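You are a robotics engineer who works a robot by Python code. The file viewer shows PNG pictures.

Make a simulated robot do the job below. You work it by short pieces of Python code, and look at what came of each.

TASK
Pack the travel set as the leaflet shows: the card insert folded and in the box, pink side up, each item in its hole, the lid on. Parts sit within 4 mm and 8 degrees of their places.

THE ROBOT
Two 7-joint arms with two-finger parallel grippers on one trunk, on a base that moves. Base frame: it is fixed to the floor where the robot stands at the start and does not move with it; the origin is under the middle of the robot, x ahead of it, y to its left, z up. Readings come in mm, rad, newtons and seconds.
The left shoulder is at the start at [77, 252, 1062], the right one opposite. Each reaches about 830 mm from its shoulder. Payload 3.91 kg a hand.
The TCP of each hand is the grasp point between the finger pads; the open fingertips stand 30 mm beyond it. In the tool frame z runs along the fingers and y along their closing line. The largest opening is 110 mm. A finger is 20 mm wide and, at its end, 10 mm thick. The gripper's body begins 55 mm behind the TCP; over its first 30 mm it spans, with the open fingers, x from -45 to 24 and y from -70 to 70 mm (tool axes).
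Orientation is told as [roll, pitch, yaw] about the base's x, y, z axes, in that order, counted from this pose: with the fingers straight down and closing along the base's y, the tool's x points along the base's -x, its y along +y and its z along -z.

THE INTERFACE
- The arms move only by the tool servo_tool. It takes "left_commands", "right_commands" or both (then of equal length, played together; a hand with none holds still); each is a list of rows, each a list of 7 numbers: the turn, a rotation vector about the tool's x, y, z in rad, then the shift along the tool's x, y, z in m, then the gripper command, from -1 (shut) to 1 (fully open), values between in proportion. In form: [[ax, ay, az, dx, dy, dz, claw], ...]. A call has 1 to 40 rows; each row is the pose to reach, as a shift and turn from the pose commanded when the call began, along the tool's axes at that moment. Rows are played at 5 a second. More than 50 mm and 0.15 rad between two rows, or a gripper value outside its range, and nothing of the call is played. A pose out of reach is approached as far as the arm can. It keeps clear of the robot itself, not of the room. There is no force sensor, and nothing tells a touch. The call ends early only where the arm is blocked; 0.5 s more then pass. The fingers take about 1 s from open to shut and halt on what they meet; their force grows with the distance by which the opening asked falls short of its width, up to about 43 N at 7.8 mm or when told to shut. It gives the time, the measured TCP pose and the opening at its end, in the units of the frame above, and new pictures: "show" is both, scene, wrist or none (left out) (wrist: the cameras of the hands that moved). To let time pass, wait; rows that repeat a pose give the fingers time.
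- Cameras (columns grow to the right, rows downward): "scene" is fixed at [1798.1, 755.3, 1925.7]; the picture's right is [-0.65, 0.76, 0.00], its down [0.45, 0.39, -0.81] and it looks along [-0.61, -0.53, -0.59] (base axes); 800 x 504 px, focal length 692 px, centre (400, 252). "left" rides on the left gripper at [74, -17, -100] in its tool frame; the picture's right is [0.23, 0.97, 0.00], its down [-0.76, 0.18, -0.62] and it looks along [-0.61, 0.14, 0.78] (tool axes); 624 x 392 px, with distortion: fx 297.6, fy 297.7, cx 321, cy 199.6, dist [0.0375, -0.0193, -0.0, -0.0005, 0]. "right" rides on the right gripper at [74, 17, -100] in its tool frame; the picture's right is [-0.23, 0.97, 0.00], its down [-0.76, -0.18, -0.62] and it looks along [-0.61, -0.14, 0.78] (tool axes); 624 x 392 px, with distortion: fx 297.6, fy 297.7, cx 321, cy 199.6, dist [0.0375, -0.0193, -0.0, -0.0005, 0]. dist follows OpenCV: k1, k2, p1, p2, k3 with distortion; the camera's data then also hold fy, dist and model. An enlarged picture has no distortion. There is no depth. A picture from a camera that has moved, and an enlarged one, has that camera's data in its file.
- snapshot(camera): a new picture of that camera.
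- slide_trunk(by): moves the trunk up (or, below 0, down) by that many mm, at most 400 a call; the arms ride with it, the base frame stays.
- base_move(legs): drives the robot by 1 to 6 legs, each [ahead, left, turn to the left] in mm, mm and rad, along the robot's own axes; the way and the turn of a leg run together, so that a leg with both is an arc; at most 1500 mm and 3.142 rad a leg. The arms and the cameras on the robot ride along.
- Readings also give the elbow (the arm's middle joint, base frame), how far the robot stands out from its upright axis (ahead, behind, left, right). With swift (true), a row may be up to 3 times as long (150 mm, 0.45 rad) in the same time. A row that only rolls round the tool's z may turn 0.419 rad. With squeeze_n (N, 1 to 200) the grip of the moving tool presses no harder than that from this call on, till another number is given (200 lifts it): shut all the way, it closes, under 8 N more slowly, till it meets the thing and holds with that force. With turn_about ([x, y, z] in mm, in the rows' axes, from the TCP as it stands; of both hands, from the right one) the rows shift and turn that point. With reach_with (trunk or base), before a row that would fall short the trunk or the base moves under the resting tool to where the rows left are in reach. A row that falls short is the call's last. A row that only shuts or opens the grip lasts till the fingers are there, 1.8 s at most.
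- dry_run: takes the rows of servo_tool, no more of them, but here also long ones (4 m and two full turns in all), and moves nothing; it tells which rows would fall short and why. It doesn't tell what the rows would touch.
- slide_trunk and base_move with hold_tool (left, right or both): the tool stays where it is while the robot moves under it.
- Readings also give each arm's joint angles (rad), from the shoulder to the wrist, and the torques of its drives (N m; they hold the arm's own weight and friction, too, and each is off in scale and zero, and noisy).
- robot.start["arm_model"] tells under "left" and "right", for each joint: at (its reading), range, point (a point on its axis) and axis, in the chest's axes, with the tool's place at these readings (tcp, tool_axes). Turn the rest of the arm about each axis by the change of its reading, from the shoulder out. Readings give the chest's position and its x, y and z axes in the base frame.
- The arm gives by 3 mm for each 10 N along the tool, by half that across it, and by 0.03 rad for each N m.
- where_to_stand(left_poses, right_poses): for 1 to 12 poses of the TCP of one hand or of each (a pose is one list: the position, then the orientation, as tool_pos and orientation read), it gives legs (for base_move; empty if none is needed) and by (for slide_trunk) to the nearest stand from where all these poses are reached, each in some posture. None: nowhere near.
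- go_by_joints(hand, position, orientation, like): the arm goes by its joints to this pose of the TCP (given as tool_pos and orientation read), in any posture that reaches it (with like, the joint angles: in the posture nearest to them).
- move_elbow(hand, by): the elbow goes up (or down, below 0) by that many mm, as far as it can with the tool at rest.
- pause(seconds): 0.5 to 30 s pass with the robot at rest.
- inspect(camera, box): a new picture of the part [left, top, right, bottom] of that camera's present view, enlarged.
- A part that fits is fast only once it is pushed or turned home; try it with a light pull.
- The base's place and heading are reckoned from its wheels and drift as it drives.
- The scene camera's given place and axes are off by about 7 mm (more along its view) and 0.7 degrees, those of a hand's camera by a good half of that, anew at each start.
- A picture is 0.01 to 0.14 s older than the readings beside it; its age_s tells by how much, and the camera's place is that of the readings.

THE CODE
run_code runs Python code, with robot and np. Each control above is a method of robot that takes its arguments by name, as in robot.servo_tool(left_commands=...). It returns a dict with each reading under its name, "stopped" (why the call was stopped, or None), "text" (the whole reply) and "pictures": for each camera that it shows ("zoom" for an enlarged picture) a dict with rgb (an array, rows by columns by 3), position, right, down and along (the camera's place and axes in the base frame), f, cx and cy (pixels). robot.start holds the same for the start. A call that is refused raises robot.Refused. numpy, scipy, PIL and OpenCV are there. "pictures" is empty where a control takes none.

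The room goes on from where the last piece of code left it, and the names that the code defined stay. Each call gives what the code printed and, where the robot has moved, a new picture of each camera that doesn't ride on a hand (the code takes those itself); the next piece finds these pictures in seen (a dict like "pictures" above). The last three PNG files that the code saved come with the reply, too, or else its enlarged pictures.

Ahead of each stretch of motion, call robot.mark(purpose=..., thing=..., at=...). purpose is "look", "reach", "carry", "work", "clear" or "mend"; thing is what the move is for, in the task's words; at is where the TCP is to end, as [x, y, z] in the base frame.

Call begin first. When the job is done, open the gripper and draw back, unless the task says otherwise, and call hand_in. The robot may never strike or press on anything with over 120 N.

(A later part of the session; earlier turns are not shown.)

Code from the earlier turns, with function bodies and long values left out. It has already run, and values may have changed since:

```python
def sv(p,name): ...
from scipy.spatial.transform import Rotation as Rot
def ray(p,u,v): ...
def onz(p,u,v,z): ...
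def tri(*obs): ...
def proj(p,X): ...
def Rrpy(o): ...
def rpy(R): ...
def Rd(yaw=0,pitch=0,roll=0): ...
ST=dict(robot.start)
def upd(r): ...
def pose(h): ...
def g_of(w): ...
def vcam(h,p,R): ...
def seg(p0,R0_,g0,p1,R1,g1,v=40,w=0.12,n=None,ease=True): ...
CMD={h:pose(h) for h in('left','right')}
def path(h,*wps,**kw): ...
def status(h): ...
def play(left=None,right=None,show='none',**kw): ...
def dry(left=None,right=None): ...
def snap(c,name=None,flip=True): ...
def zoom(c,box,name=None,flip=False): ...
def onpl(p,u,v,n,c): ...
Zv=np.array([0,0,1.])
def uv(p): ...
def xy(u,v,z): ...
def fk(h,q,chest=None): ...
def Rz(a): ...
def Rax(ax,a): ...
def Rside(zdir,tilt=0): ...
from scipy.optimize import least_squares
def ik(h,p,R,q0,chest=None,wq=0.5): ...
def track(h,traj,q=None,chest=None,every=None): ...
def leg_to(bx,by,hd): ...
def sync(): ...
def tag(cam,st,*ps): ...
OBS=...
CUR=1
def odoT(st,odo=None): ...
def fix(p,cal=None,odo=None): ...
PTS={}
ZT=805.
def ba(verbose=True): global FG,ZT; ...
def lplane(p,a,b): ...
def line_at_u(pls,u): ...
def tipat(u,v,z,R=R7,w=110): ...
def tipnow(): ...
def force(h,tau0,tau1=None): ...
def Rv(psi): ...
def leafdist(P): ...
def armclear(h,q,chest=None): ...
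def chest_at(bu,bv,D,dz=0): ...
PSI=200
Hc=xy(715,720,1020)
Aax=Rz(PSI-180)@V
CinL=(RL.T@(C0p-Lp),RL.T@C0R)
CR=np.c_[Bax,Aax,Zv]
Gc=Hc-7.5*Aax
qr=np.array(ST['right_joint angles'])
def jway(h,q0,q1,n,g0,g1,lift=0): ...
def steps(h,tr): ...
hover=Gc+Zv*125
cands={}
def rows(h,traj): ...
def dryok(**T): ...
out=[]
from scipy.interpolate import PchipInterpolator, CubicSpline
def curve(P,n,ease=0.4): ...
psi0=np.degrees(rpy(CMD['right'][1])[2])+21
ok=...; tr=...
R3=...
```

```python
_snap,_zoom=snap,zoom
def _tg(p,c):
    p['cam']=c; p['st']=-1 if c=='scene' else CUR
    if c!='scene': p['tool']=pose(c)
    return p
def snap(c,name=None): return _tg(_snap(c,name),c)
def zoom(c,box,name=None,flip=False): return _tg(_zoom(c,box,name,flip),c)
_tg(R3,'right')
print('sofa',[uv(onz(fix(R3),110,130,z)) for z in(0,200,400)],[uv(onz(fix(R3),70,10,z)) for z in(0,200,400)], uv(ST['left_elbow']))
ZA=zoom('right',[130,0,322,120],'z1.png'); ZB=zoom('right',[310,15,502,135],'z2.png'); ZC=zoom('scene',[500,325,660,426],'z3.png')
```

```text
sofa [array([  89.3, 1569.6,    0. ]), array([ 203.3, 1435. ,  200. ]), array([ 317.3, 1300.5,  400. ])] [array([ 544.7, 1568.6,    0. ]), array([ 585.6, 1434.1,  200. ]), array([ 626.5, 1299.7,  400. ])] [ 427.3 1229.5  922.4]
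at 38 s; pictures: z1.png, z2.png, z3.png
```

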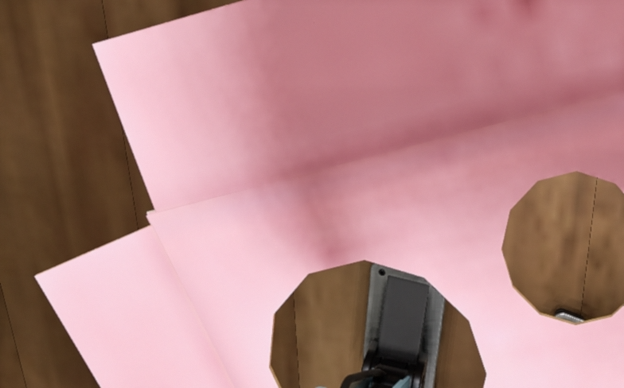

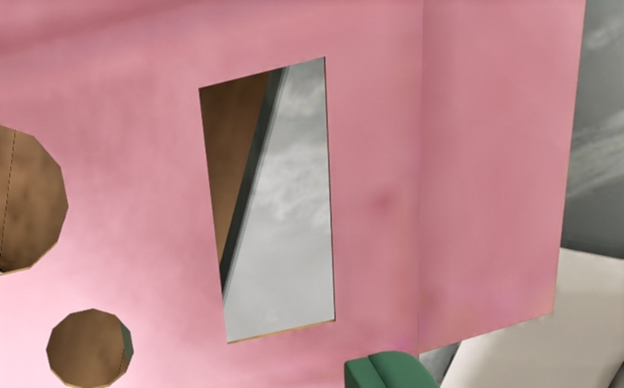

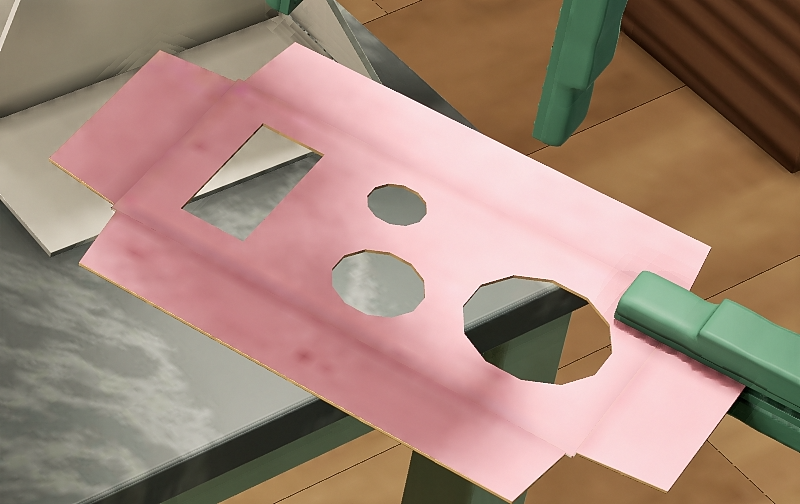

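```python
new={'h_c7':[(ZA,92,44,1.5),(ZC,512,500,1.5)],'h_c6':[(ZA,34,276,1.5),(ZC,667,490,1.5)],'h_p4':[(ZA,146,212,2),(ZC,571,455,2)],
'h_r1':[(ZB,325,57,1.5),(ZC,181,208,1.5)],'h_r4':[(ZB,199,88,1.5),(ZC,244,240,1.5)],'h_r3':[(ZB,228,343,1.5),(ZC,323,155,1.5)],'h_r2':[(ZB,335,321,1.5),(ZC,262,124,1.5)],
'h_c2':[(ZB,553,315,2),(ZC,160,50,1.5)],'h_small':[(ZB,90,349,2),(ZC,397,204,2)]}
def card(X): return CR.T@(X-Hc)
for n,o in new.items():
    X,e=tri(*[(fix(p),u,v) for p,u,v,s in o]); print(n,card(X),e)
OBS.update(new); ba(False)
for n in new: print(n,card(PTS[n]))
pl,Rl=pose('left'); print('left tcp in card frame',card(pl),'pred centre',card(pl+Rl@CinL[0]))
F=fix(ZC); zc=np.mean([PTS[n][2] for n in new])
for n,(u,v) in dict(c1=(49,160),c8=(79,264),c3=(295,42),c4=(711,247),p1=(112,207),big=(538,330),mid=(378,283),bigL=(463,315),bigR=(612,345)).items(): print(n,card(onz(F,u,v,zc)))
```

```text
h_c7 [77.9 85.5  5.7] [1.2, 1.2]
h_c6 [ 40.6 122.5   5.1] [1.2, 1.2]
h_p4 [47.4 91.4  5.2] [1.3, 1.3]
h_r1 [ 33.6 -68.3   7.3] [0.7, 0.7]
h_r4 [ 33.4 -42.7   7.7] [1.0, 1.0]
h_r3 [-23.7 -43.4   6.6] [0.9, 0.9]
h_r2 [-23.3 -68.7   7.1] [0.7, 0.7]
h_c2 [ -31.7 -118.     9.2] [0.5, 0.5]
h_small [-18.4 -10.6   6.4] [1.4, 1.4]
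cost 20.0679760790348 {'scene': [-18.38, -0.35, 15.57, 0.86, 0.68, 0.81], 'left': [2.41, -1.3, 8.26, -0.38, -0.38, -0.3], 'right': [-3.27, -2.87, -7.3, 0.14, 0.36, -0.13]} {0: array([-8.9,  1.4, -0.7]), 1: array([0., 0., 0.])} [ 9.7 55.6 30. ] ZT 799.2779460675282 sd [5.43, 4.18, 4.32, 0.15, 0.2, 0.18, 0.36, 0.73, 1.36, 0.13, 0.09, 0.15, 0.7, 1.03, 1.45, 0.29, 0.22, 0.15, 0.19, 0.52, 0.84, 0.7]
h_c7 [78.4 84.6  4.8]
h_c6 [ 41.4 121.4   4.7]
h_p4 [48.1 90.4  4.6]
h_r1 [ 33.  -69.4   4.6]
h_r4 [ 33.2 -43.6   5.5]
h_r3 [-23.9 -44.2   4.9]
h_r2 [-24.1 -69.7   4.5]
h_c2 [ -33.9 -120.     5. ]
h_small [-18.1 -11.1   5.5]
left tcp in card frame [-30.9 103.4   2.5] pred centre [-0.9 -1.6  2. ]
c1 [  43.5 -119.2    4.9]
c8 [ 80.7 -82.1   4.9]
c3 [-71.2 -83.3   4.9]
c4 [-72.2  84.3   4.9]
p1 [ 49.  -88.5   4.9]
big [ 4.1 56.1  4.9]
mid [20.2  2.9  4.9]
bigL [14.6 33.   4.9]
bigR [-6.1 78.7  4.9]
at 38 s; pictures: none, as the robot has not moved
```

```python
def cw(x,y,z): return Hc+CR@np.array([x,y,z],float)
robot.mark(purpose='reach',thing='card insert',at=cw(4.2,-6,20).tolist())
r=play(right=path('right',(cw(4.2,-6,56),Rv(PSI+0.4)),n=4)); print(card(pose('right')[0]),uv(ST['right_elbow']))
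R4=snap('right','r.png')
ZA2=zoom('right',[130,40,354,180],'z1.png'); ZB2=zoom('right',[320,40,544,180],'z2.png')
for Z in(ZA2,ZB2): print({n:proj(fix(Z),PTS[n])[0].round().tolist() for n in new})
```

```text
right: [ 932.   409.8 1075.8] rpy [ -0.1   0.  179.6] w 91.0 err [ 2.4 -0.1 -0.2] [ 0.1 -0.   0.2]
[ 6.6 -6.  55.8] [ 563.7  447.4 1230.6]
{'h_c7': [-71.0, 20.0], 'h_c6': [-112.0, 260.0], 'h_p4': [6.0, 196.0], 'h_r1': [861.0, 90.0], 'h_r4': [716.0, 123.0], 'h_r3': [738.0, 377.0], 'h_r2': [855.0, 356.0], 'h_c2': [1091.0, 352.0], 'h_small': [587.0, 384.0]}
{'h_c7': [-595.0, 20.0], 'h_c6': [-636.0, 260.0], 'h_p4': [-518.0, 196.0], 'h_r1': [337.0, 91.0], 'h_r4': [191.0, 123.0], 'h_r3': [213.0, 377.0], 'h_r2': [330.0, 356.0], 'h_c2': [566.0, 352.0], 'h_small': [63.0, 384.0]}
at 39 s; pictures: scene, r.png, z1.png, z2.png
```

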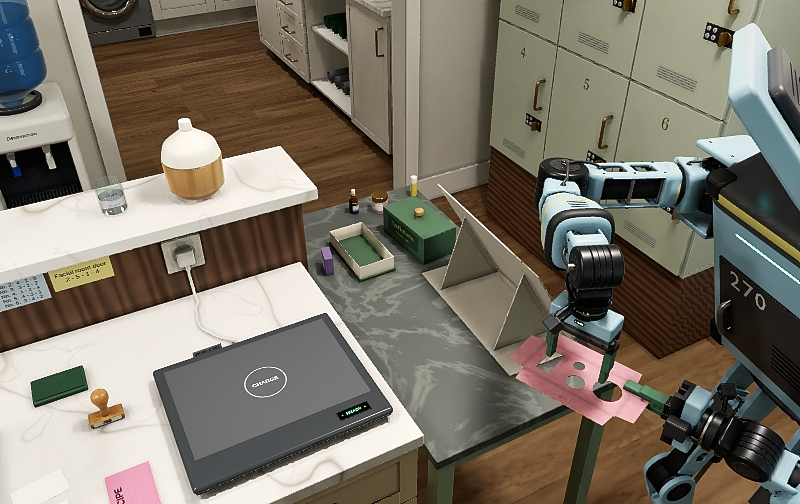

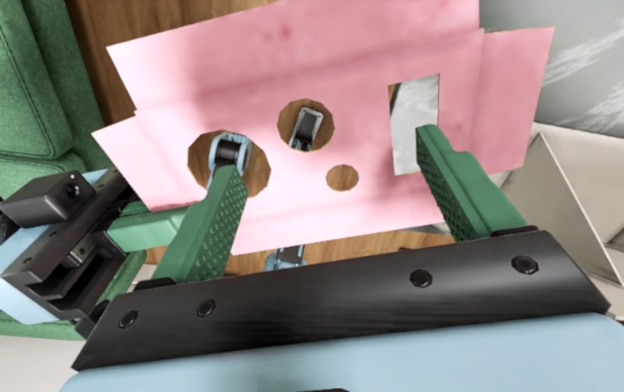

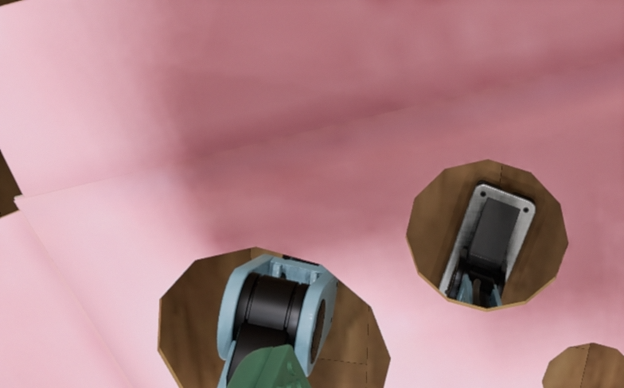

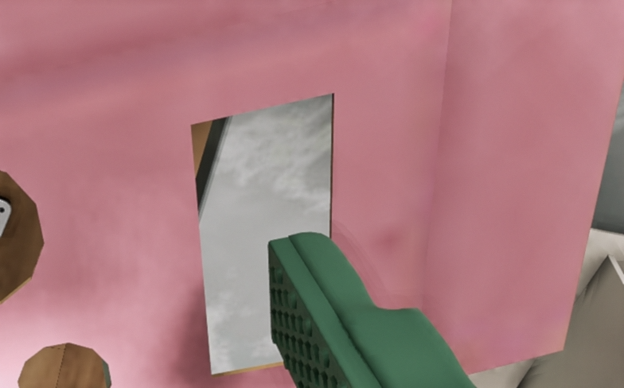

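```python
CM=dict(c7=(76,83.9),c8=(76,-83.9),c4=(-76,83.9),c3=(-76,-83.9),c6=(38.4,120.8),c5=(-38.4,120.8),c1=(38.4,-120.8),c2=(-38.4,-120.8),
        p4=(44.5,89.7),p3=(-44.5,89.7),p1=(44.5,-89.7),p2=(-44.5,-89.7),r1=(28.6,-70.3),r2=(-28.6,-70.3),r3=(-28.6,-44.8),r4=(28.6,-44.8),big=(0,55.3),mid=(16,2.2),small=(-22.4,-11.6))
def pnp(obs,p0,R0_,model=CM,flat=False,verbose=True):
    obs=[(fix(p),n,u,v) for p,n,u,v in obs]
    def T(x): return p0+x[:3],R0_@Rot.from_rotvec(x[3:]).as_matrix()
    def f(x):
        p,R=T(x); r=[]
        for q,n,u,v in obs:
            m=model[n]; X=p+R@np.array([m[0],m[1],m[2] if len(m)>2 else 0.]); r+=list((proj(q,X)[0]-(u,v))*np.linalg.norm(X-q['position'])/q['f'])
        return np.r_[r,x[3:5]*(3000 if flat else 10)]
    s=least_squares(f,np.zeros(6)); 
    if verbose: print('res',s.fun[:-2].round(1).tolist())
    return T(s.x)
o=[(R4,'c7',107,46),(R4,'c6',91,133),(R4,'c1',555,27),(ZB2,'c2',563,349),(ZB2,'r1',334,93),(ZB2,'r4',191,125),(ZB2,'r3',211,375),(ZA2,'p4',14,197),(ZA2,'mid',487,234)]
cp,cR=pnp(o,Hc,CR); pr,Rr=pose('right')
print(card(cp),np.degrees(Rot.from_matrix(CR.T@cR).as_rotvec()),'tcp in card',cR.T@(pr-cp),np.degrees(Rot.from_matrix(cR.T@Rr@np.diag([1,-1,-1])).as_rotvec()))
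```

```text
res [-0.9, -0.6, 0.5, -0.3, -0.2, -0.8, -0.4, 0.2, -0.0, 0.2, 0.2, 0.1, 0.4, 0.3, 0.6, 0.2, 0.1, 1.1]
[2.7 0.5 2.2] [-0.1 -0.   0.3] tcp in card [ 3.9 -6.6 53.6] [0.2 0.  0.3]
at 39 s; pictures: none, as the robot has not moved
```

```python
tp=CMD['right'][0]+cR@np.array([-3.4,-0.6,-37.6])
robot.mark(purpose='reach',thing='card insert',at=tp.tolist())
r=play(right=path('right',(tp,Rv(PSI+0.2)),n=4))
R5=snap('right','r.png'); Z=zoom('scene',[500,315,660,416],'z1.png')
```

```text
right: [ 926.7  409.2 1037.9] rpy [ -0.1   0.  179.5] w 91.0 err [ 0.5 -0.1 -0.5] [ 0.1 -0.   0.3]
at 41 s; pictures: scene, r.png, z1.png
```

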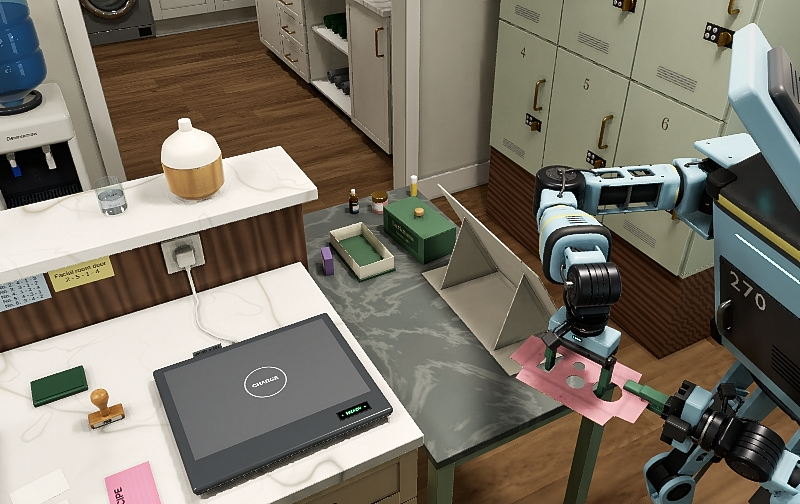

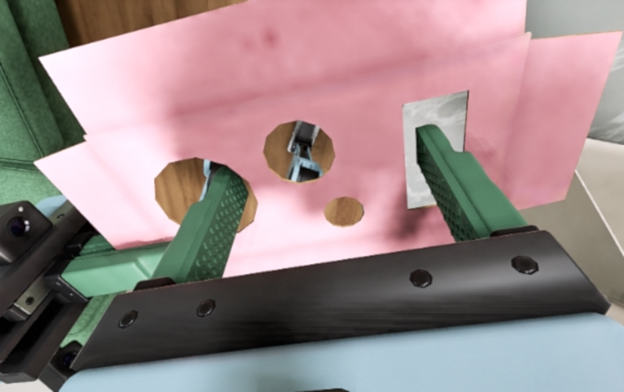

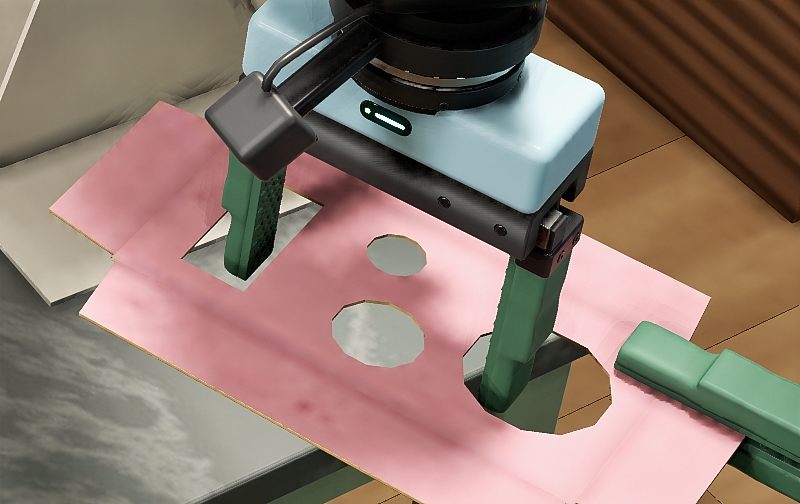

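```python
r=play(right=path('right',(None,None,-1),n=1),squeeze_n=22); print(status('left'))
R6=snap('right','r.png'); Z=zoom('scene',[500,325,660,426],'z1.png'); L6=snap('left','l.png')
```

```text
right: [ 926.4  409.4 1037.7] rpy [ -0.1  -0.1 179. ] w 75.9 err [ 0.2  0.1 -0.7] [ 0.1  0.1 -0.2]
left: [ 896.3  519.8 1022.3] rpy [-89.8   0.1  -0.9] w 1.1 err [-1.2 -1.7  2.3] [0.2 0.1 0.1]
at 42 s; pictures: scene, r.png, z1.png, l.png
```

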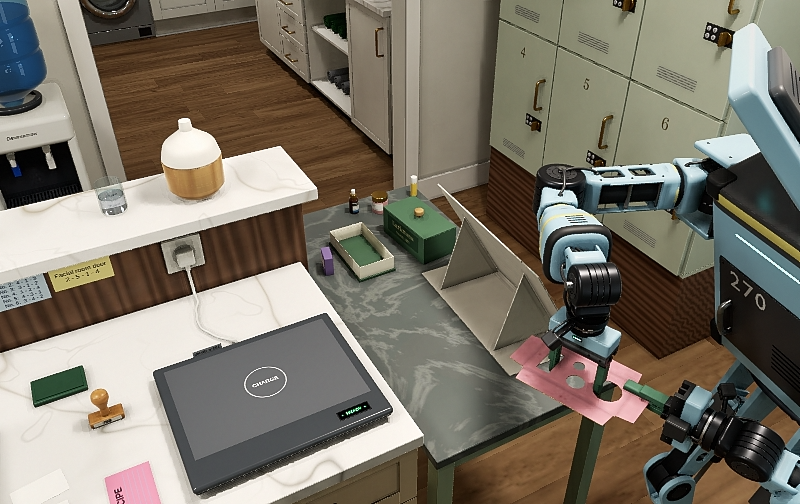

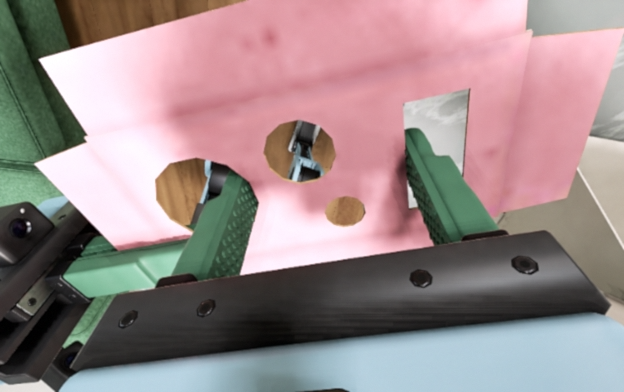

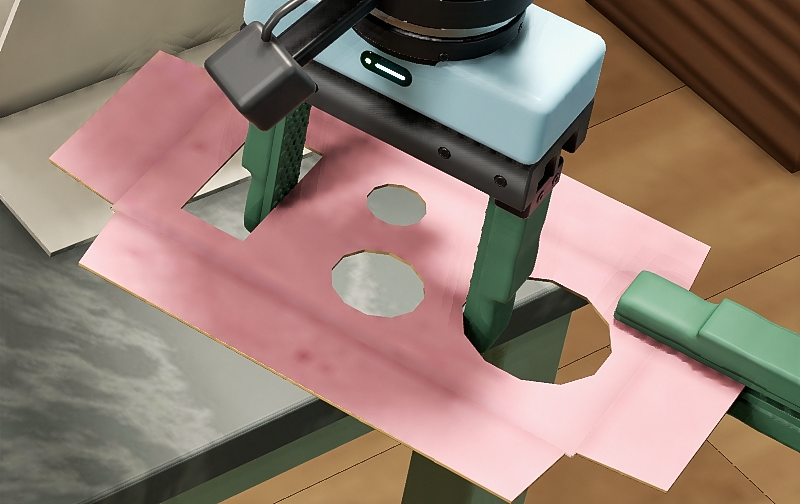

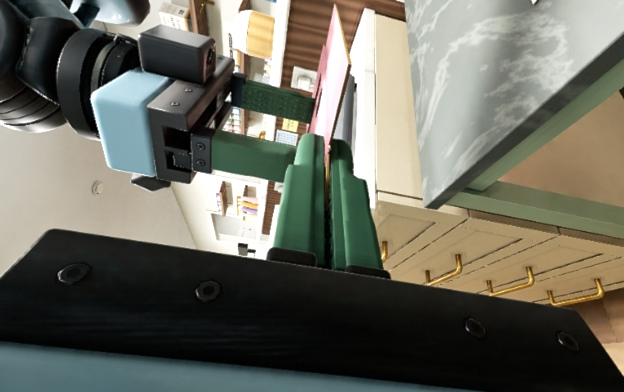

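```python
F=fix(ZC); zc=np.mean([PTS[n][2] for n in new])
print('tip corner',card(onz(F,615,319,zc+1)),'crease corner',card(onz(F,571,455,zc)))
o=[(R6,'c7',39,59),(R6,'c6',35,162),(R6,'c1',621,29),(R6,'c2',570,196),(R6,'r1',470,89),(R6,'r4',403,103),(R6,'p4',85,138),(R6,'mid',299,151),(R6,'small',345,210),(R6,'p1',532,31)]
cp,cR=pnp(o,Hc,CR); pr,Rr=pose('right')
CinR=(Rr.T@(cp-pr),Rr.T@cR)
print(card(cp),'tcp in card',cR.T@(pr-cp),np.degrees(Rot.from_matrix(cR.T@Rr@np.diag([1,-1,-1])).as_rotvec()))
print('left cmd in card',card(CMD['left'][0]),'meas',card(pose('left')[0]))
RLf=Rside(-Aax,0)
robot.mark(purpose='clear',thing='card insert',at=cw(0,138,-19).tolist())
r=play(left=path('left',(None,None,g_of(50)),n=1))
r=play(left=path('left',(cw(-2,139,-19),RLf),n=4))
Z=zoom('scene',[540,345,700,446],'z1.png'); L7=snap('left','l.png'); R7_=snap('right','r.png'); t0=np.array(ST['left_joint torques']); t0r=np.array(ST['right_joint torques'])
```

```text
tip corner [-17.   74.3   5.9] crease corner [48.3 90.6  4.9]
res [0.3, -1.1, 0.2, 1.0, 1.2, -1.4, -2.2, 1.0, -0.2, -0.3, 0.1, 0.3, 0.4, -0.3, 0.4, 1.4, 0.0, 1.0, -0.3, -0.6]
[3.  0.8 2.8] tcp in card [-2.3 -7.3 14.9] [-0.  -0.6 -0.4]
left cmd in card [-29.9 105.1   0. ] meas [-31.  103.3   2.3]
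left: [ 896.4  519.8 1022.3] rpy [-89.8   0.1  -0.9] w 50.1 err [-1.1 -1.7  2.3] [0.2 0.1 0.1]
left: [ 925.6  554.8 1003.6] rpy [-89.8   0.1  -0.9] w 50.1 err [-0.4 -0.2  2.6] [0.2 0.1 0.1]
at 44 s; pictures: scene, z1.png, l.png, r.png
```

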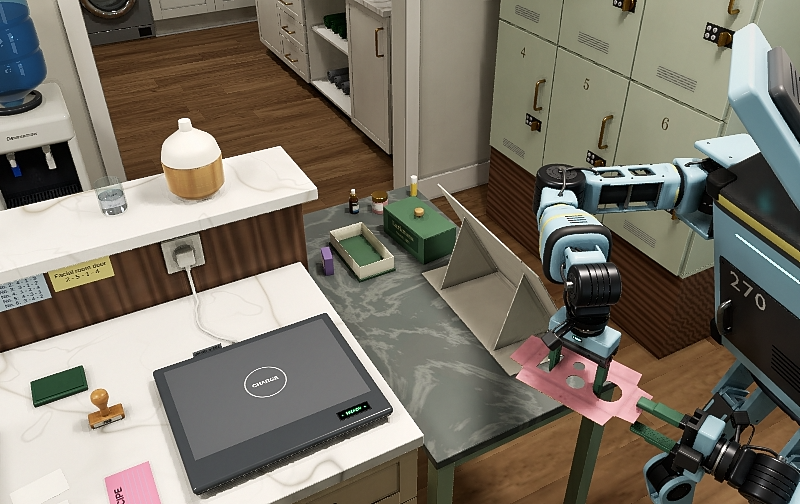

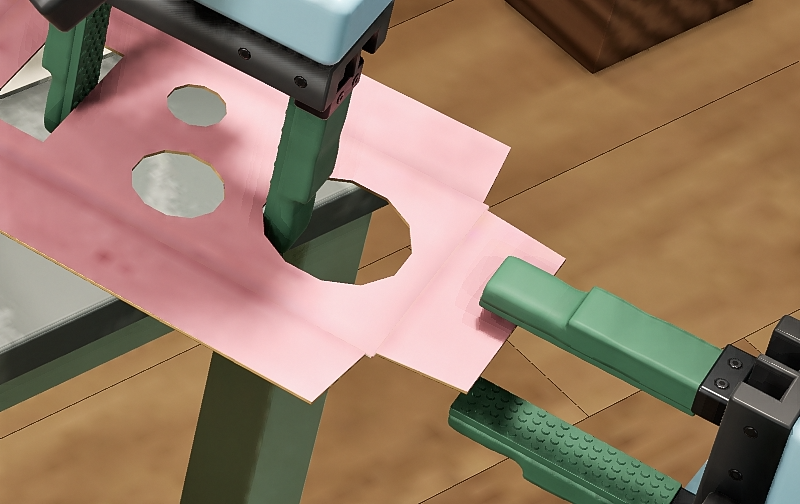

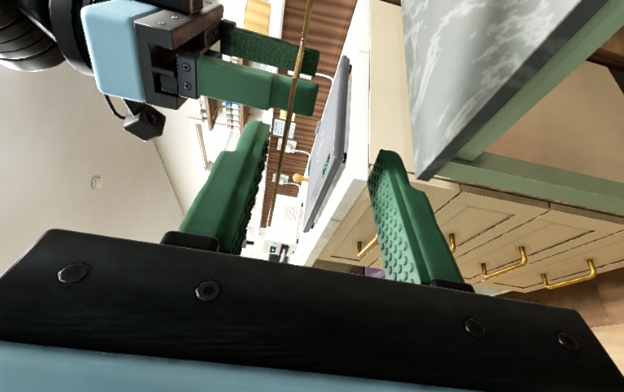

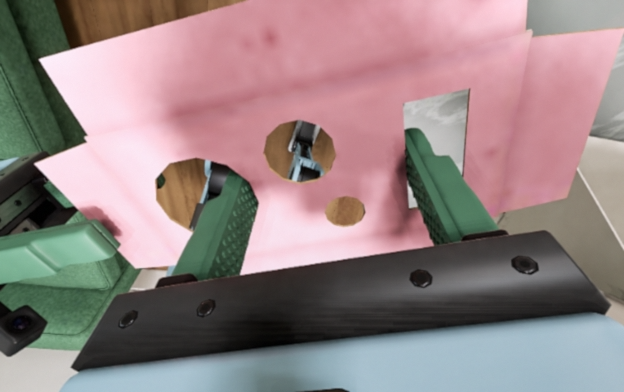

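```python
WL=50
def ft(s,zf,x=-1,y0=121,z0=0): return cw(x,y0+s,z0+zf-WL/2)
def foldpath(s_end,x=-1,y0=121,z0=0,n=8,zl=25):
    out=[]
    for t in np.linspace(0,1,n+1)[1:]:
        th=np.radians(-12+97*t); rr=19+(zl-19)*t
        out.append((ft(rr*np.cos(th),-rr*np.sin(th),x,y0,z0),RLf,g_of(WL)))
    s0=zl*np.cos(np.radians(85)); k=max(2,int(np.ceil((s0-s_end)/4.5)))
    for t in np.linspace(0,1,k+1)[1:]: out.append((ft(s0+(s_end-s0)*t,-zl,x,y0,z0),RLf,g_of(WL)))
    return out
robot.mark(purpose='work',thing='card insert',at=ft(-8,-25).tolist())
r=play(left=foldpath(-8)); print(status('right'),force('left',t0),force('right',t0r))
Z6=zoom('scene',[560,355,680,431],'z1.png'); ZL8=zoom('left',[200,70,392,190],'z2.png'); R8=snap('right','r.png')
```

```text
left: [926.8 529.  971.8] rpy [-89.8   0.2  -0.8] w 50.1 err [0.3 0.1 1.8] [0.2 0.2 0.2]
right: [ 926.8  409.7 1037.6] rpy [  0.1  -0.2 179.3] w 75.6 err [ 0.6  0.4 -0.8] [-0.1  0.2  0.1] [ 1.9  4.  -0.5] [-0.6 -1.2 -0.3]
at 47 s; pictures: scene, z1.png, z2.png, r.png
```

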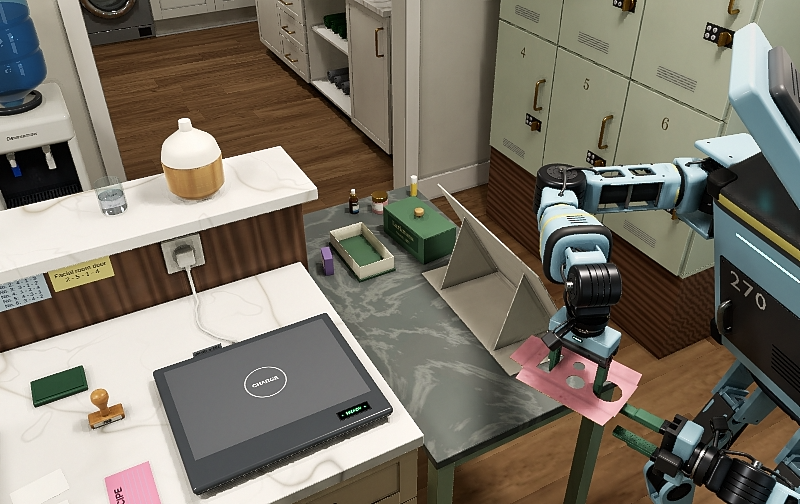

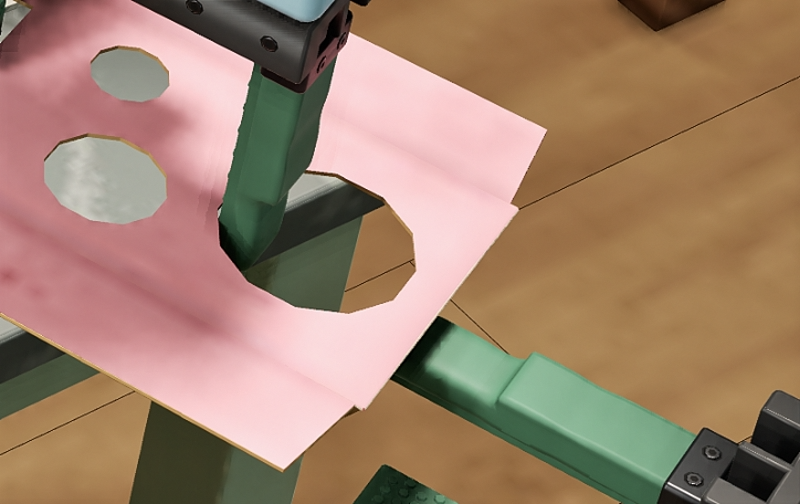

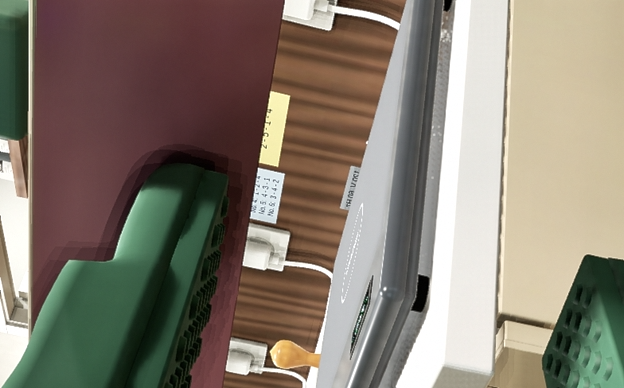

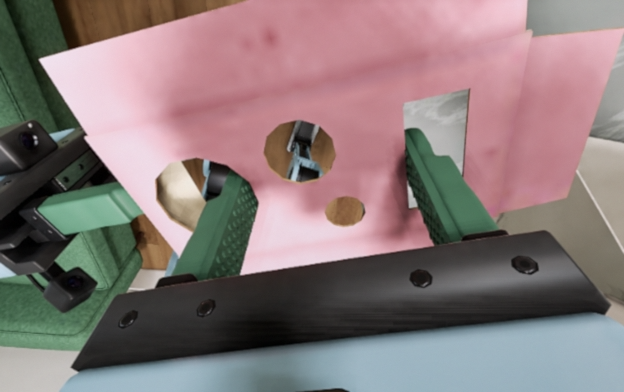

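```python
L8=snap('left','l0.png')
robot.mark(purpose='clear',thing='card insert',at=ft(42,-25).tolist())
r=play(left=path('left',(ft(42,-25),RLf),n=4))
Z7=zoom('scene',[560,355,680,431],'z1.png'); L9=snap('left','l.png')
```

```text
left: [928.4 579.2 972.9] rpy [-89.7   0.2  -0.8] w 50.1 err [1.  0.3 2.9] [0.3 0.2 0.2]
at 48 s; pictures: scene, l0.png, z1.png, l.png
```

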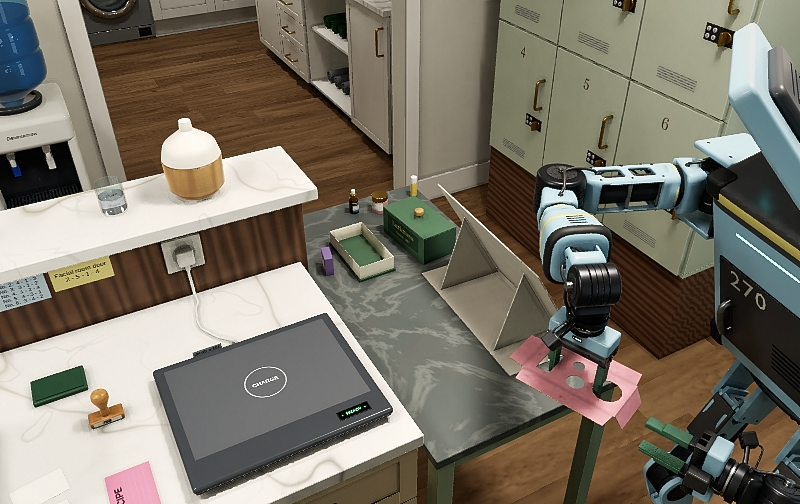

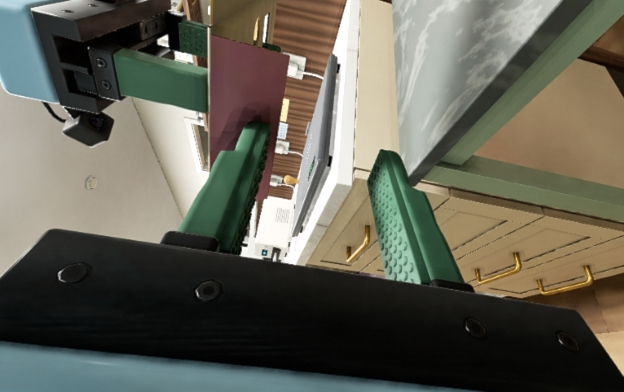

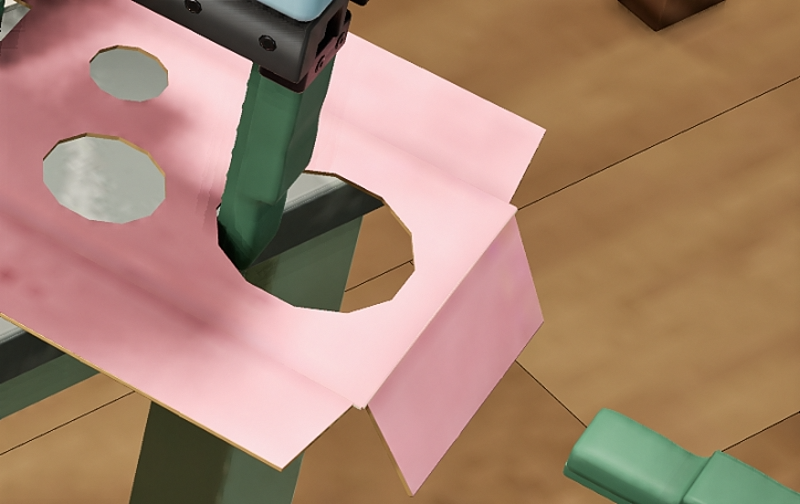

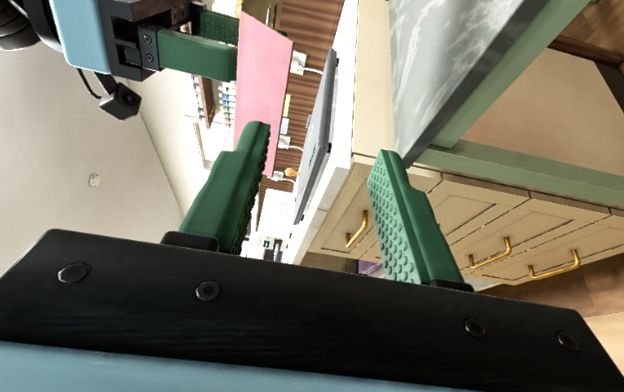

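```python
def cardpose():
    p,R=pose('right'); return p+R@CinR[0],R@CinR[1]
FL={'E+':((0,89.7),(0,1),44.5,43.3,38.4),'E-':((0,-89.7),(0,-1),44.5,43.3,38.4),'L+':((44.5,0),(1,0),89.7,88.5,83.9),'L-':((-44.5,0),(-1,0),89.7,88.5,83.9)}
def flapang(P,fl,pairs,cpose=None):
    # pairs: (side, crease-corner px, flap-corner px)
    q=fix(P); cp,cR=cardpose() if cpose is None else cpose; c,o,hd,hb,ht=FL[fl]; c=np.r_[c,0.];o=np.r_[o,0.]; t=np.cross(o,Zv); out=[]
    for sd,a,b in pairs:
        pa=proj(q,cp+cR@(c+t*sd*hd))[0]; off=np.array(a)-pa; best=None
        for th in np.arange(0,170,0.5):
            X=cp+cR@(c+t*sd*ht+31.2*(o*np.cos(np.radians(th))-Zv*np.sin(np.radians(th))))
            e=np.linalg.norm(proj(q,X)[0]+off-b)*np.linalg.norm(X-q['position'])/q['f']
            if best is None or e<best[1]: best=(float(th),round(float(e),1))
        out.append((best,off.round().tolist()))
    return out
print(flapang(Z7,'E+',[(1,(362,407),(412,495)),(-1,(516,208),(544,321))]))
print(flapang(L9,'E+',[(-1,(243,9),(293,41))]),flapang(L8,'E+',[(-1,(210,32),(289,55))]))
```

```text
[((60.0, 0.2), [-0.0, -4.0]), ((59.0, 0.1), [-1.0, 0.0])]
[((57.0, 2.0), [7.0, -2.0])] [((123.5, 0.8), [5.0, 1.0])]
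at 48 s; pictures: none, as the robot has not moved
```

```python
def push(ang,L=22):
    ph=np.radians(ang-90); c=L*np.array([-np.sin(ph),-np.cos(ph)])+5.6*np.array([np.cos(ph),-np.sin(ph)]); return c[0]-5,c[1]-5
print([np.round(push(a),1) for a in(100,115,130,150,165)])
robot.mark(purpose='work',thing='card insert',at=ft(*push(150)).tolist())
tr=path('left',(ft(2,-25),RLf,None,dict(n=4)))+[(ft(*push(a)),RLf,g_of(WL)) for a in(105,118,130,141,150)]
r=play(left=tr); print(status('right'),force('left',t0),force('right',t0r))
L10=snap('left','l0.png'); ZL10=zoom('left',[160,10,352,130],'z2.png')
```

```text
[array([ -3.3, -27.6]), array([ -9.2, -27.3]), array([-14.9, -25.5]), array([-21.3, -20.8]), array([-24.8, -16.1])]
left: [927.5 515.5 976.9] rpy [-89.7   0.2  -0.9] w 50.1 err [ 1.2 -0.2  2.7] [0.3 0.2 0.1]
right: [ 926.6  409.2 1037.8] rpy [ -0.1  -0.2 179. ] w 75.6 err [ 0.4 -0.1 -0.6] [ 0.1  0.2 -0.2] [-0.5  5.6 -0.7] [ 0.8 -0.4  1. ]
at 50 s; pictures: scene, l0.png, z2.png
```

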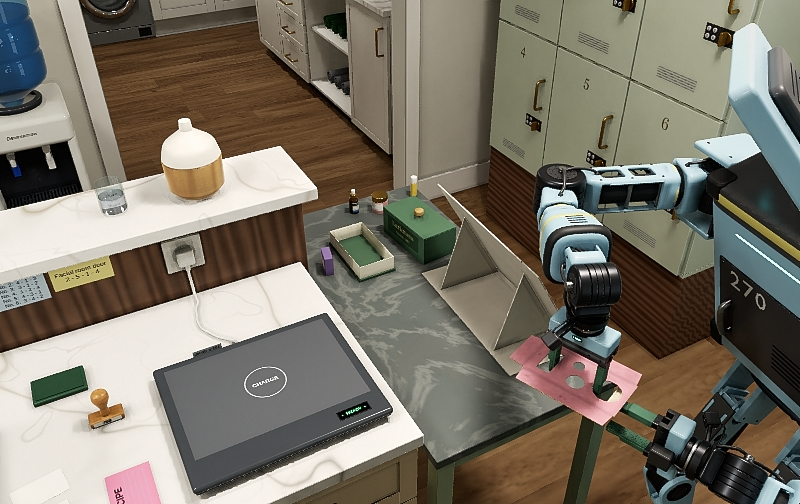

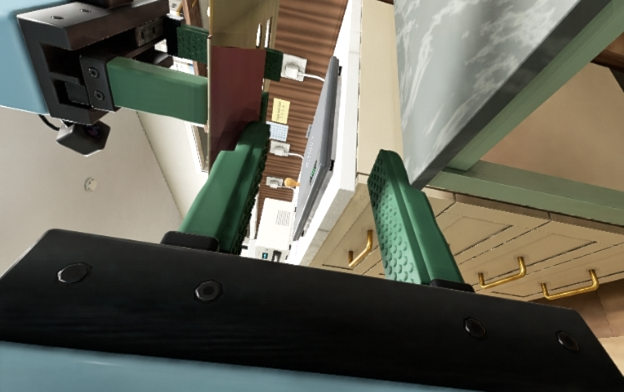

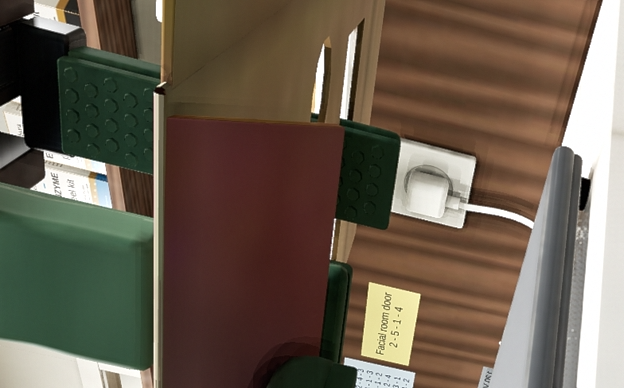

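```python
print(flapang(ZL10,'E+',[(-1,(156,88),(343,127))]))
robot.mark(purpose='clear',thing='card insert',at=ft(25,-24).tolist())
r=play(left=path('left',(ft(-8,-26),RLf,None,dict(n=2,ease=False)),(ft(25,-24),RLf,None,dict(n=3))))
Z8=zoom('scene',[560,355,680,431],'z1.png'); L11=snap('left','l.png')
```

```text
[((152.5, 1.2), [25.0, -19.0])]
left: [928.3 562.2 973.1] rpy [-89.7   0.2  -0.8] w 50.1 err [1.2 0.3 2.1] [0.3 0.2 0.2]
at 52 s; pictures: scene, z1.png, l.png
```

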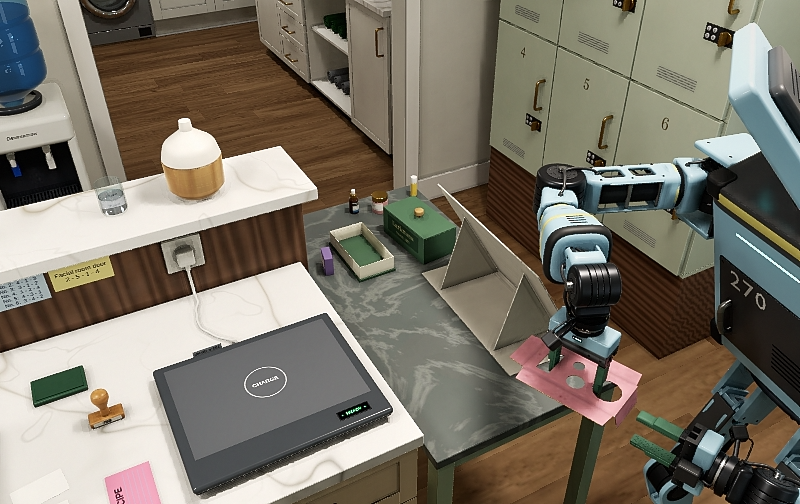

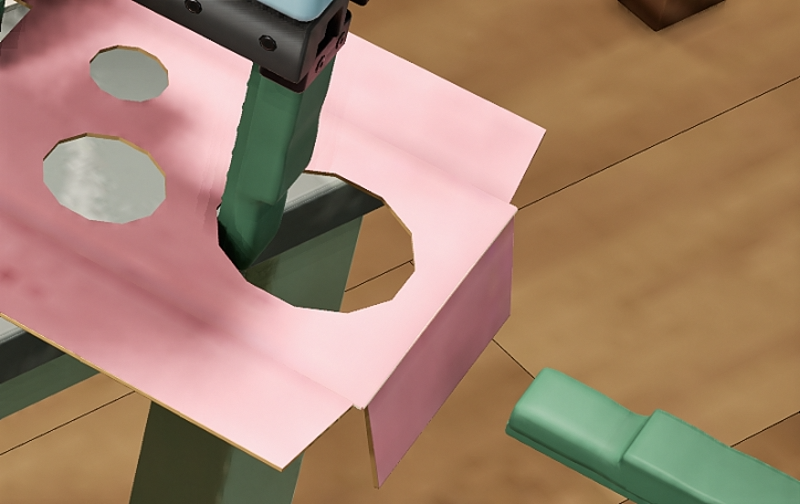

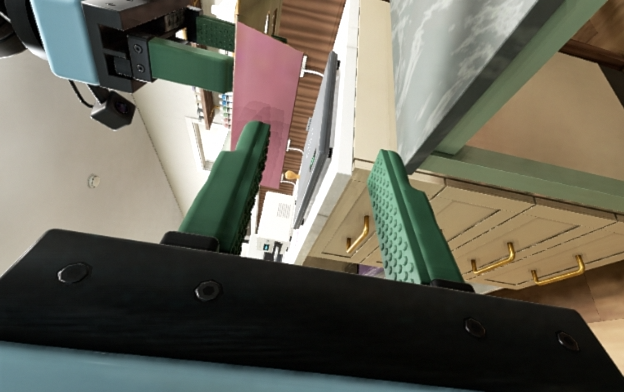

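```python
print(flapang(Z8,'E+',[(1,(362,407),(379,487)),(-1,(516,208),(511,311))]))
print(flapang(L11,'E+',[(-1,(237,20),(304,54))]))
Zb1=zoom('scene',[320,215,410,290],'z1.png')
```

```text
[((76.5, 0.2), [-0.0, -4.0]), ((76.5, 0.8), [-1.0, 0.0])]
[((83.5, 0.7), [4.0, 2.0])]
at 52 s; pictures: z1.png
```

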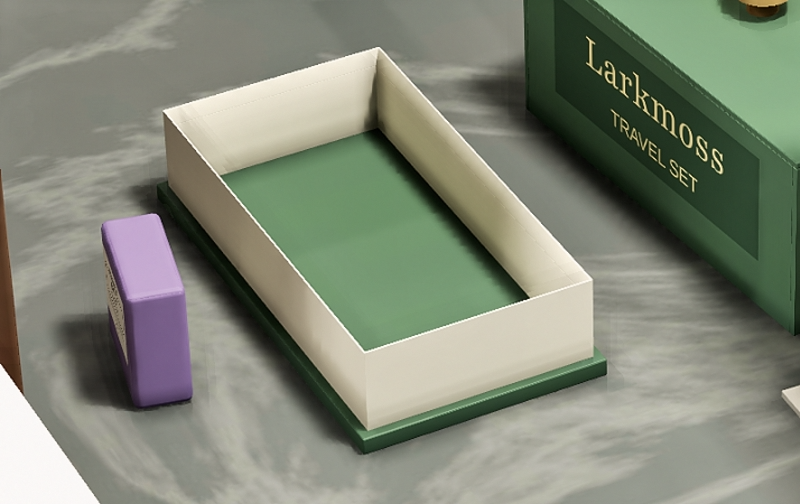

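```python
F=fix(Zb1)
base=[onz(F,*p,ZT) for p in[(157,200),(365,453),(607,375)]]; print([uv(b) for b in base],np.linalg.norm(base[0]-base[1]),np.linalg.norm(base[1]-base[2]))
for h in(40,43,46,49):
    rim=[onz(F,*p,ZT+h) for p in[(163,110),(379,47),(592,279),(365,351)]]
    print(h,[uv(b)[:2].tolist() and uv(b)[:2].round(1).tolist() for b in rim],[round(np.linalg.norm(rim[i]-rim[(i+1)%4]),1) for i in range(4)],uv(np.mean(rim,0)),uv((base[0]+base[2])/2))
for h in(6,7,8): print(h,uv(onz(F,366,431,ZT+h)),uv(onz(F,592,357,ZT+h)),uv(onz(F,365,443,ZT+h)),'inner',uv(onz(F,379,128,ZT+h)))
```

```text
[array([ 812.4, -172.6,  799.3]), array([813.7,  25.5, 799.3]), array([707.1,  27.9, 799.3])] 198.09809216711378 106.65459163056292
40 [[804.6, -177.7], [704.5, -176.2], [707.1, 16.4], [806.6, 14.6]] [np.float64(100.1), np.float64(192.6), np.float64(99.5), np.float64(192.3)] [755.7 -80.7 839.3] [759.7 -72.4 799.3]
43 [[806.3, -173.5], [706.5, -172.0], [709.1, 20.0], [808.3, 18.3]] [np.float64(99.8), np.float64(192.0), np.float64(99.2), np.float64(191.8)] [757.5 -76.8 842.3] [759.7 -72.4 799.3]
46 [[808.0, -169.3], [708.5, -167.8], [711.1, 23.7], [810.0, 22.0]] [np.float64(99.5), np.float64(191.5), np.float64(98.9), np.float64(191.2)] [759.4 -72.9 845.3] [759.7 -72.4 799.3]
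49 [[809.7, -165.1], [710.5, -163.6], [713.0, 27.3], [811.7, 25.6]] [np.float64(99.2), np.float64(191.0), np.float64(98.7), np.float64(190.7)] [761.2 -68.9 848.3] [759.7 -72.4 799.3]
6 [810.4  20.2 805.3] [710.3  21.5 805.3] [814.1  26.8 805.3] inner [ 710.6 -166.8  805.3]
7 [810.9  21.3 806.3] [710.9  22.7 806.3] [814.7  28.  806.3] inner [ 711.3 -165.5  806.3]
8 [811.4  22.5 807.3] [711.6  23.9 807.3] [815.2  29.1 807.3] inner [ 711.9 -164.1  807.3]
at 52 s; pictures: none, as the robot has not moved
```

```python
robot.mark(purpose='work',thing='card insert',at=ft(*push(170,20)).tolist())
tr=[(ft(s,-25.5),RLf,g_of(WL)) for s in(16,4)]+[(ft(*push(a,L)),RLf,g_of(WL)) for a,L in((112,22),(134,22),(151,21),(163,20),(170,20))]
r=play(left=tr); print(status('right'),force('left',t0),force('right',t0r))
ZL12=zoom('left',[160,10,352,130],'z2.png'); R9=snap('right','r.png')
```

```text
left: [927.  513.8 983.1] rpy [-89.6   0.2  -0.6] w 49.5 err [0.8 0.6 2.1] [0.4 0.2 0.4]
right: [ 926.8  408.7 1037.8] rpy [ -0.3  -0.1 179.2] w 75.6 err [ 0.6 -0.6 -0.6] [0.3 0.1 0. ] [ 0.5  6.4 -5.3] [-0.1 -2.8  3.2]
at 54 s; pictures: scene, z2.png, r.png
```

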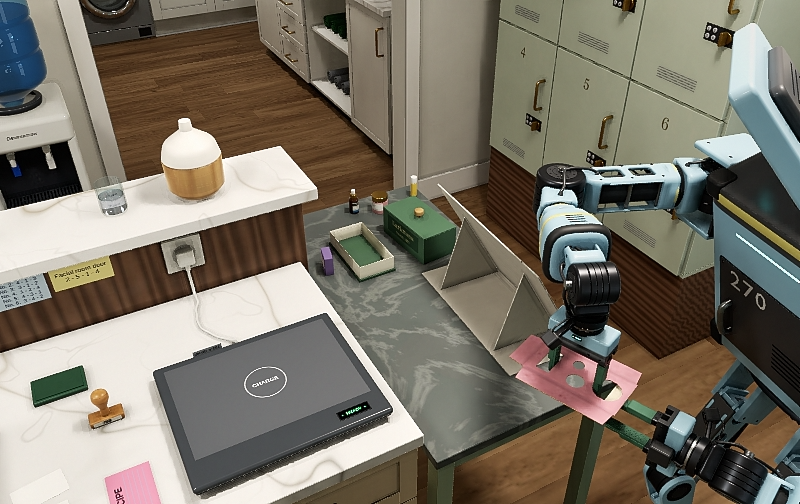

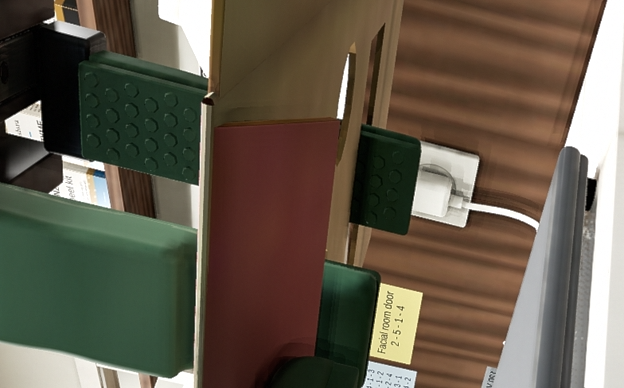

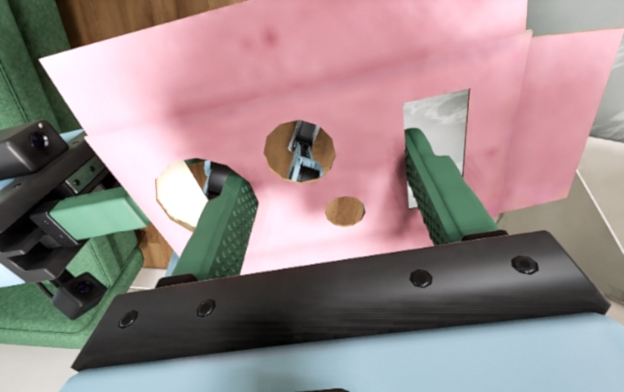

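```python
print(flapang(ZL12,'E+',[(-1,(203,97),(338,120))]))
robot.mark(purpose='clear',thing='card insert',at=ft(50,-10).tolist())
r=play(left=path('left',(ft(-12,-24),RLf,None,dict(n=2,ease=False)),(ft(12,-22),RLf,None,dict(n=2,ease=False)),(ft(48,-5),RLf,None,dict(n=2))))
Z9=zoom('scene',[560,355,680,431],'z1.png'); L13=snap('left','l.png')
```

```text
[((163.5, 1.4), [18.0, -28.0])]
left: [927.6 584.1 990.1] rpy [-89.8   0.1  -0.8] w 50.0 err [ 0.1 -0.8  0.1] [0.2 0.1 0.2]
at 55 s; pictures: scene, z1.png, l.png
```

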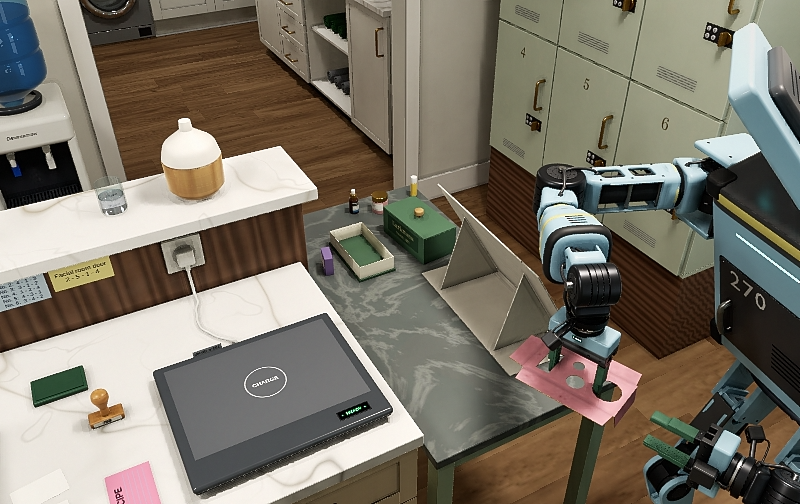

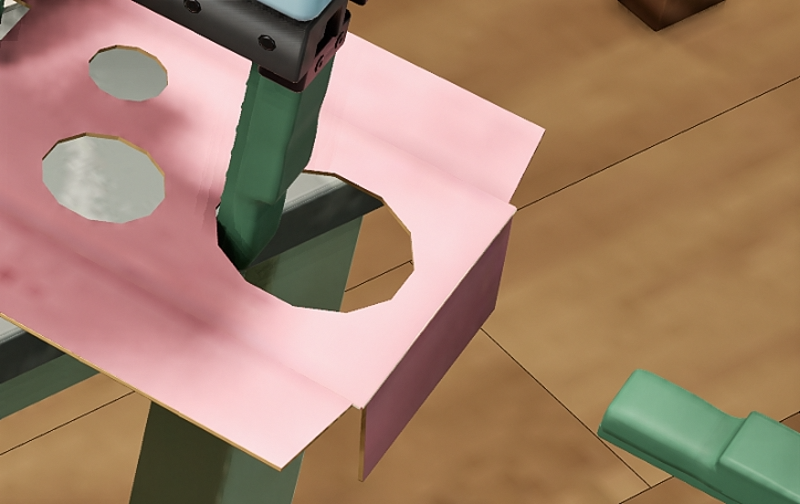

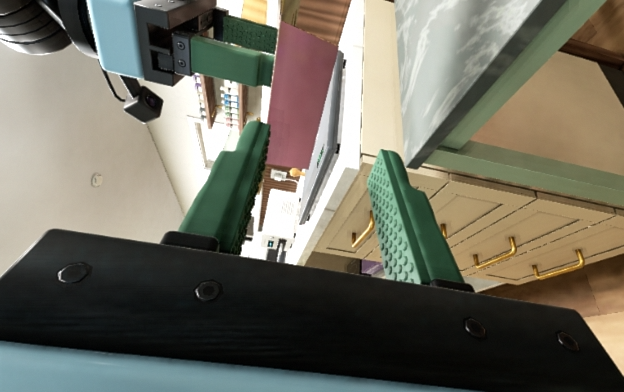

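```python
print(flapang(Z9,'E+',[(1,(362,407),(362,480)),(-1,(516,208),(496,306))]))
RP=CMD['right'][0].copy()
def turn(psi0,psi1,n):
    t=np.linspace(0,1,n+1)[1:]; t=0.5*t+0.5*(3*t*t-2*t**3); return [(RP,Rv(psi0+(psi1-psi0)*a),-1) for a in t]
y0=66.2; x0=7.3+1
robot.mark(purpose='reach',thing='card insert',at=ft(19,6,x0,y0).tolist())
tl=path('left',(ft(40,7,2,121),RLf,None,dict(n=3)),(ft(19,6,x0,y0),RLf,None,dict(n=6)))
trr=turn(200.2,110.2,8)
if dryok(left=tl,right=trr+[trr[-1]])[0]:
    r=play(left=tl,right=trr)
else: print(dryok(left=tl,right=trr+[trr[-1]])[1])
Z=zoom('scene',[510,320,690,433],'z1.png'); L14=snap('left','l.png'); R10=snap('right','r.png'); t0=np.array(ST['left_joint torques']); t0r=np.array(ST['right_joint torques'])
```

```text
[((85.0, 0.2), [-6.0, -9.0]), ((84.0, 0.6), [-7.0, -5.0])]
left: [ 935.3  500.9 1002.3] rpy [-89.8   0.1  -0.8] w 50.0 err [-0.  -0.1  1.3] [0.2 0.1 0.2]
right: [ 926.2  409.2 1035.2] rpy [ 0.1 -0.1 89.2] w 75.6 err [-0.  -0.1 -3.2] [0.1 0.1 0. ]
at 58 s; pictures: scene, z1.png, l.png, r.png
```

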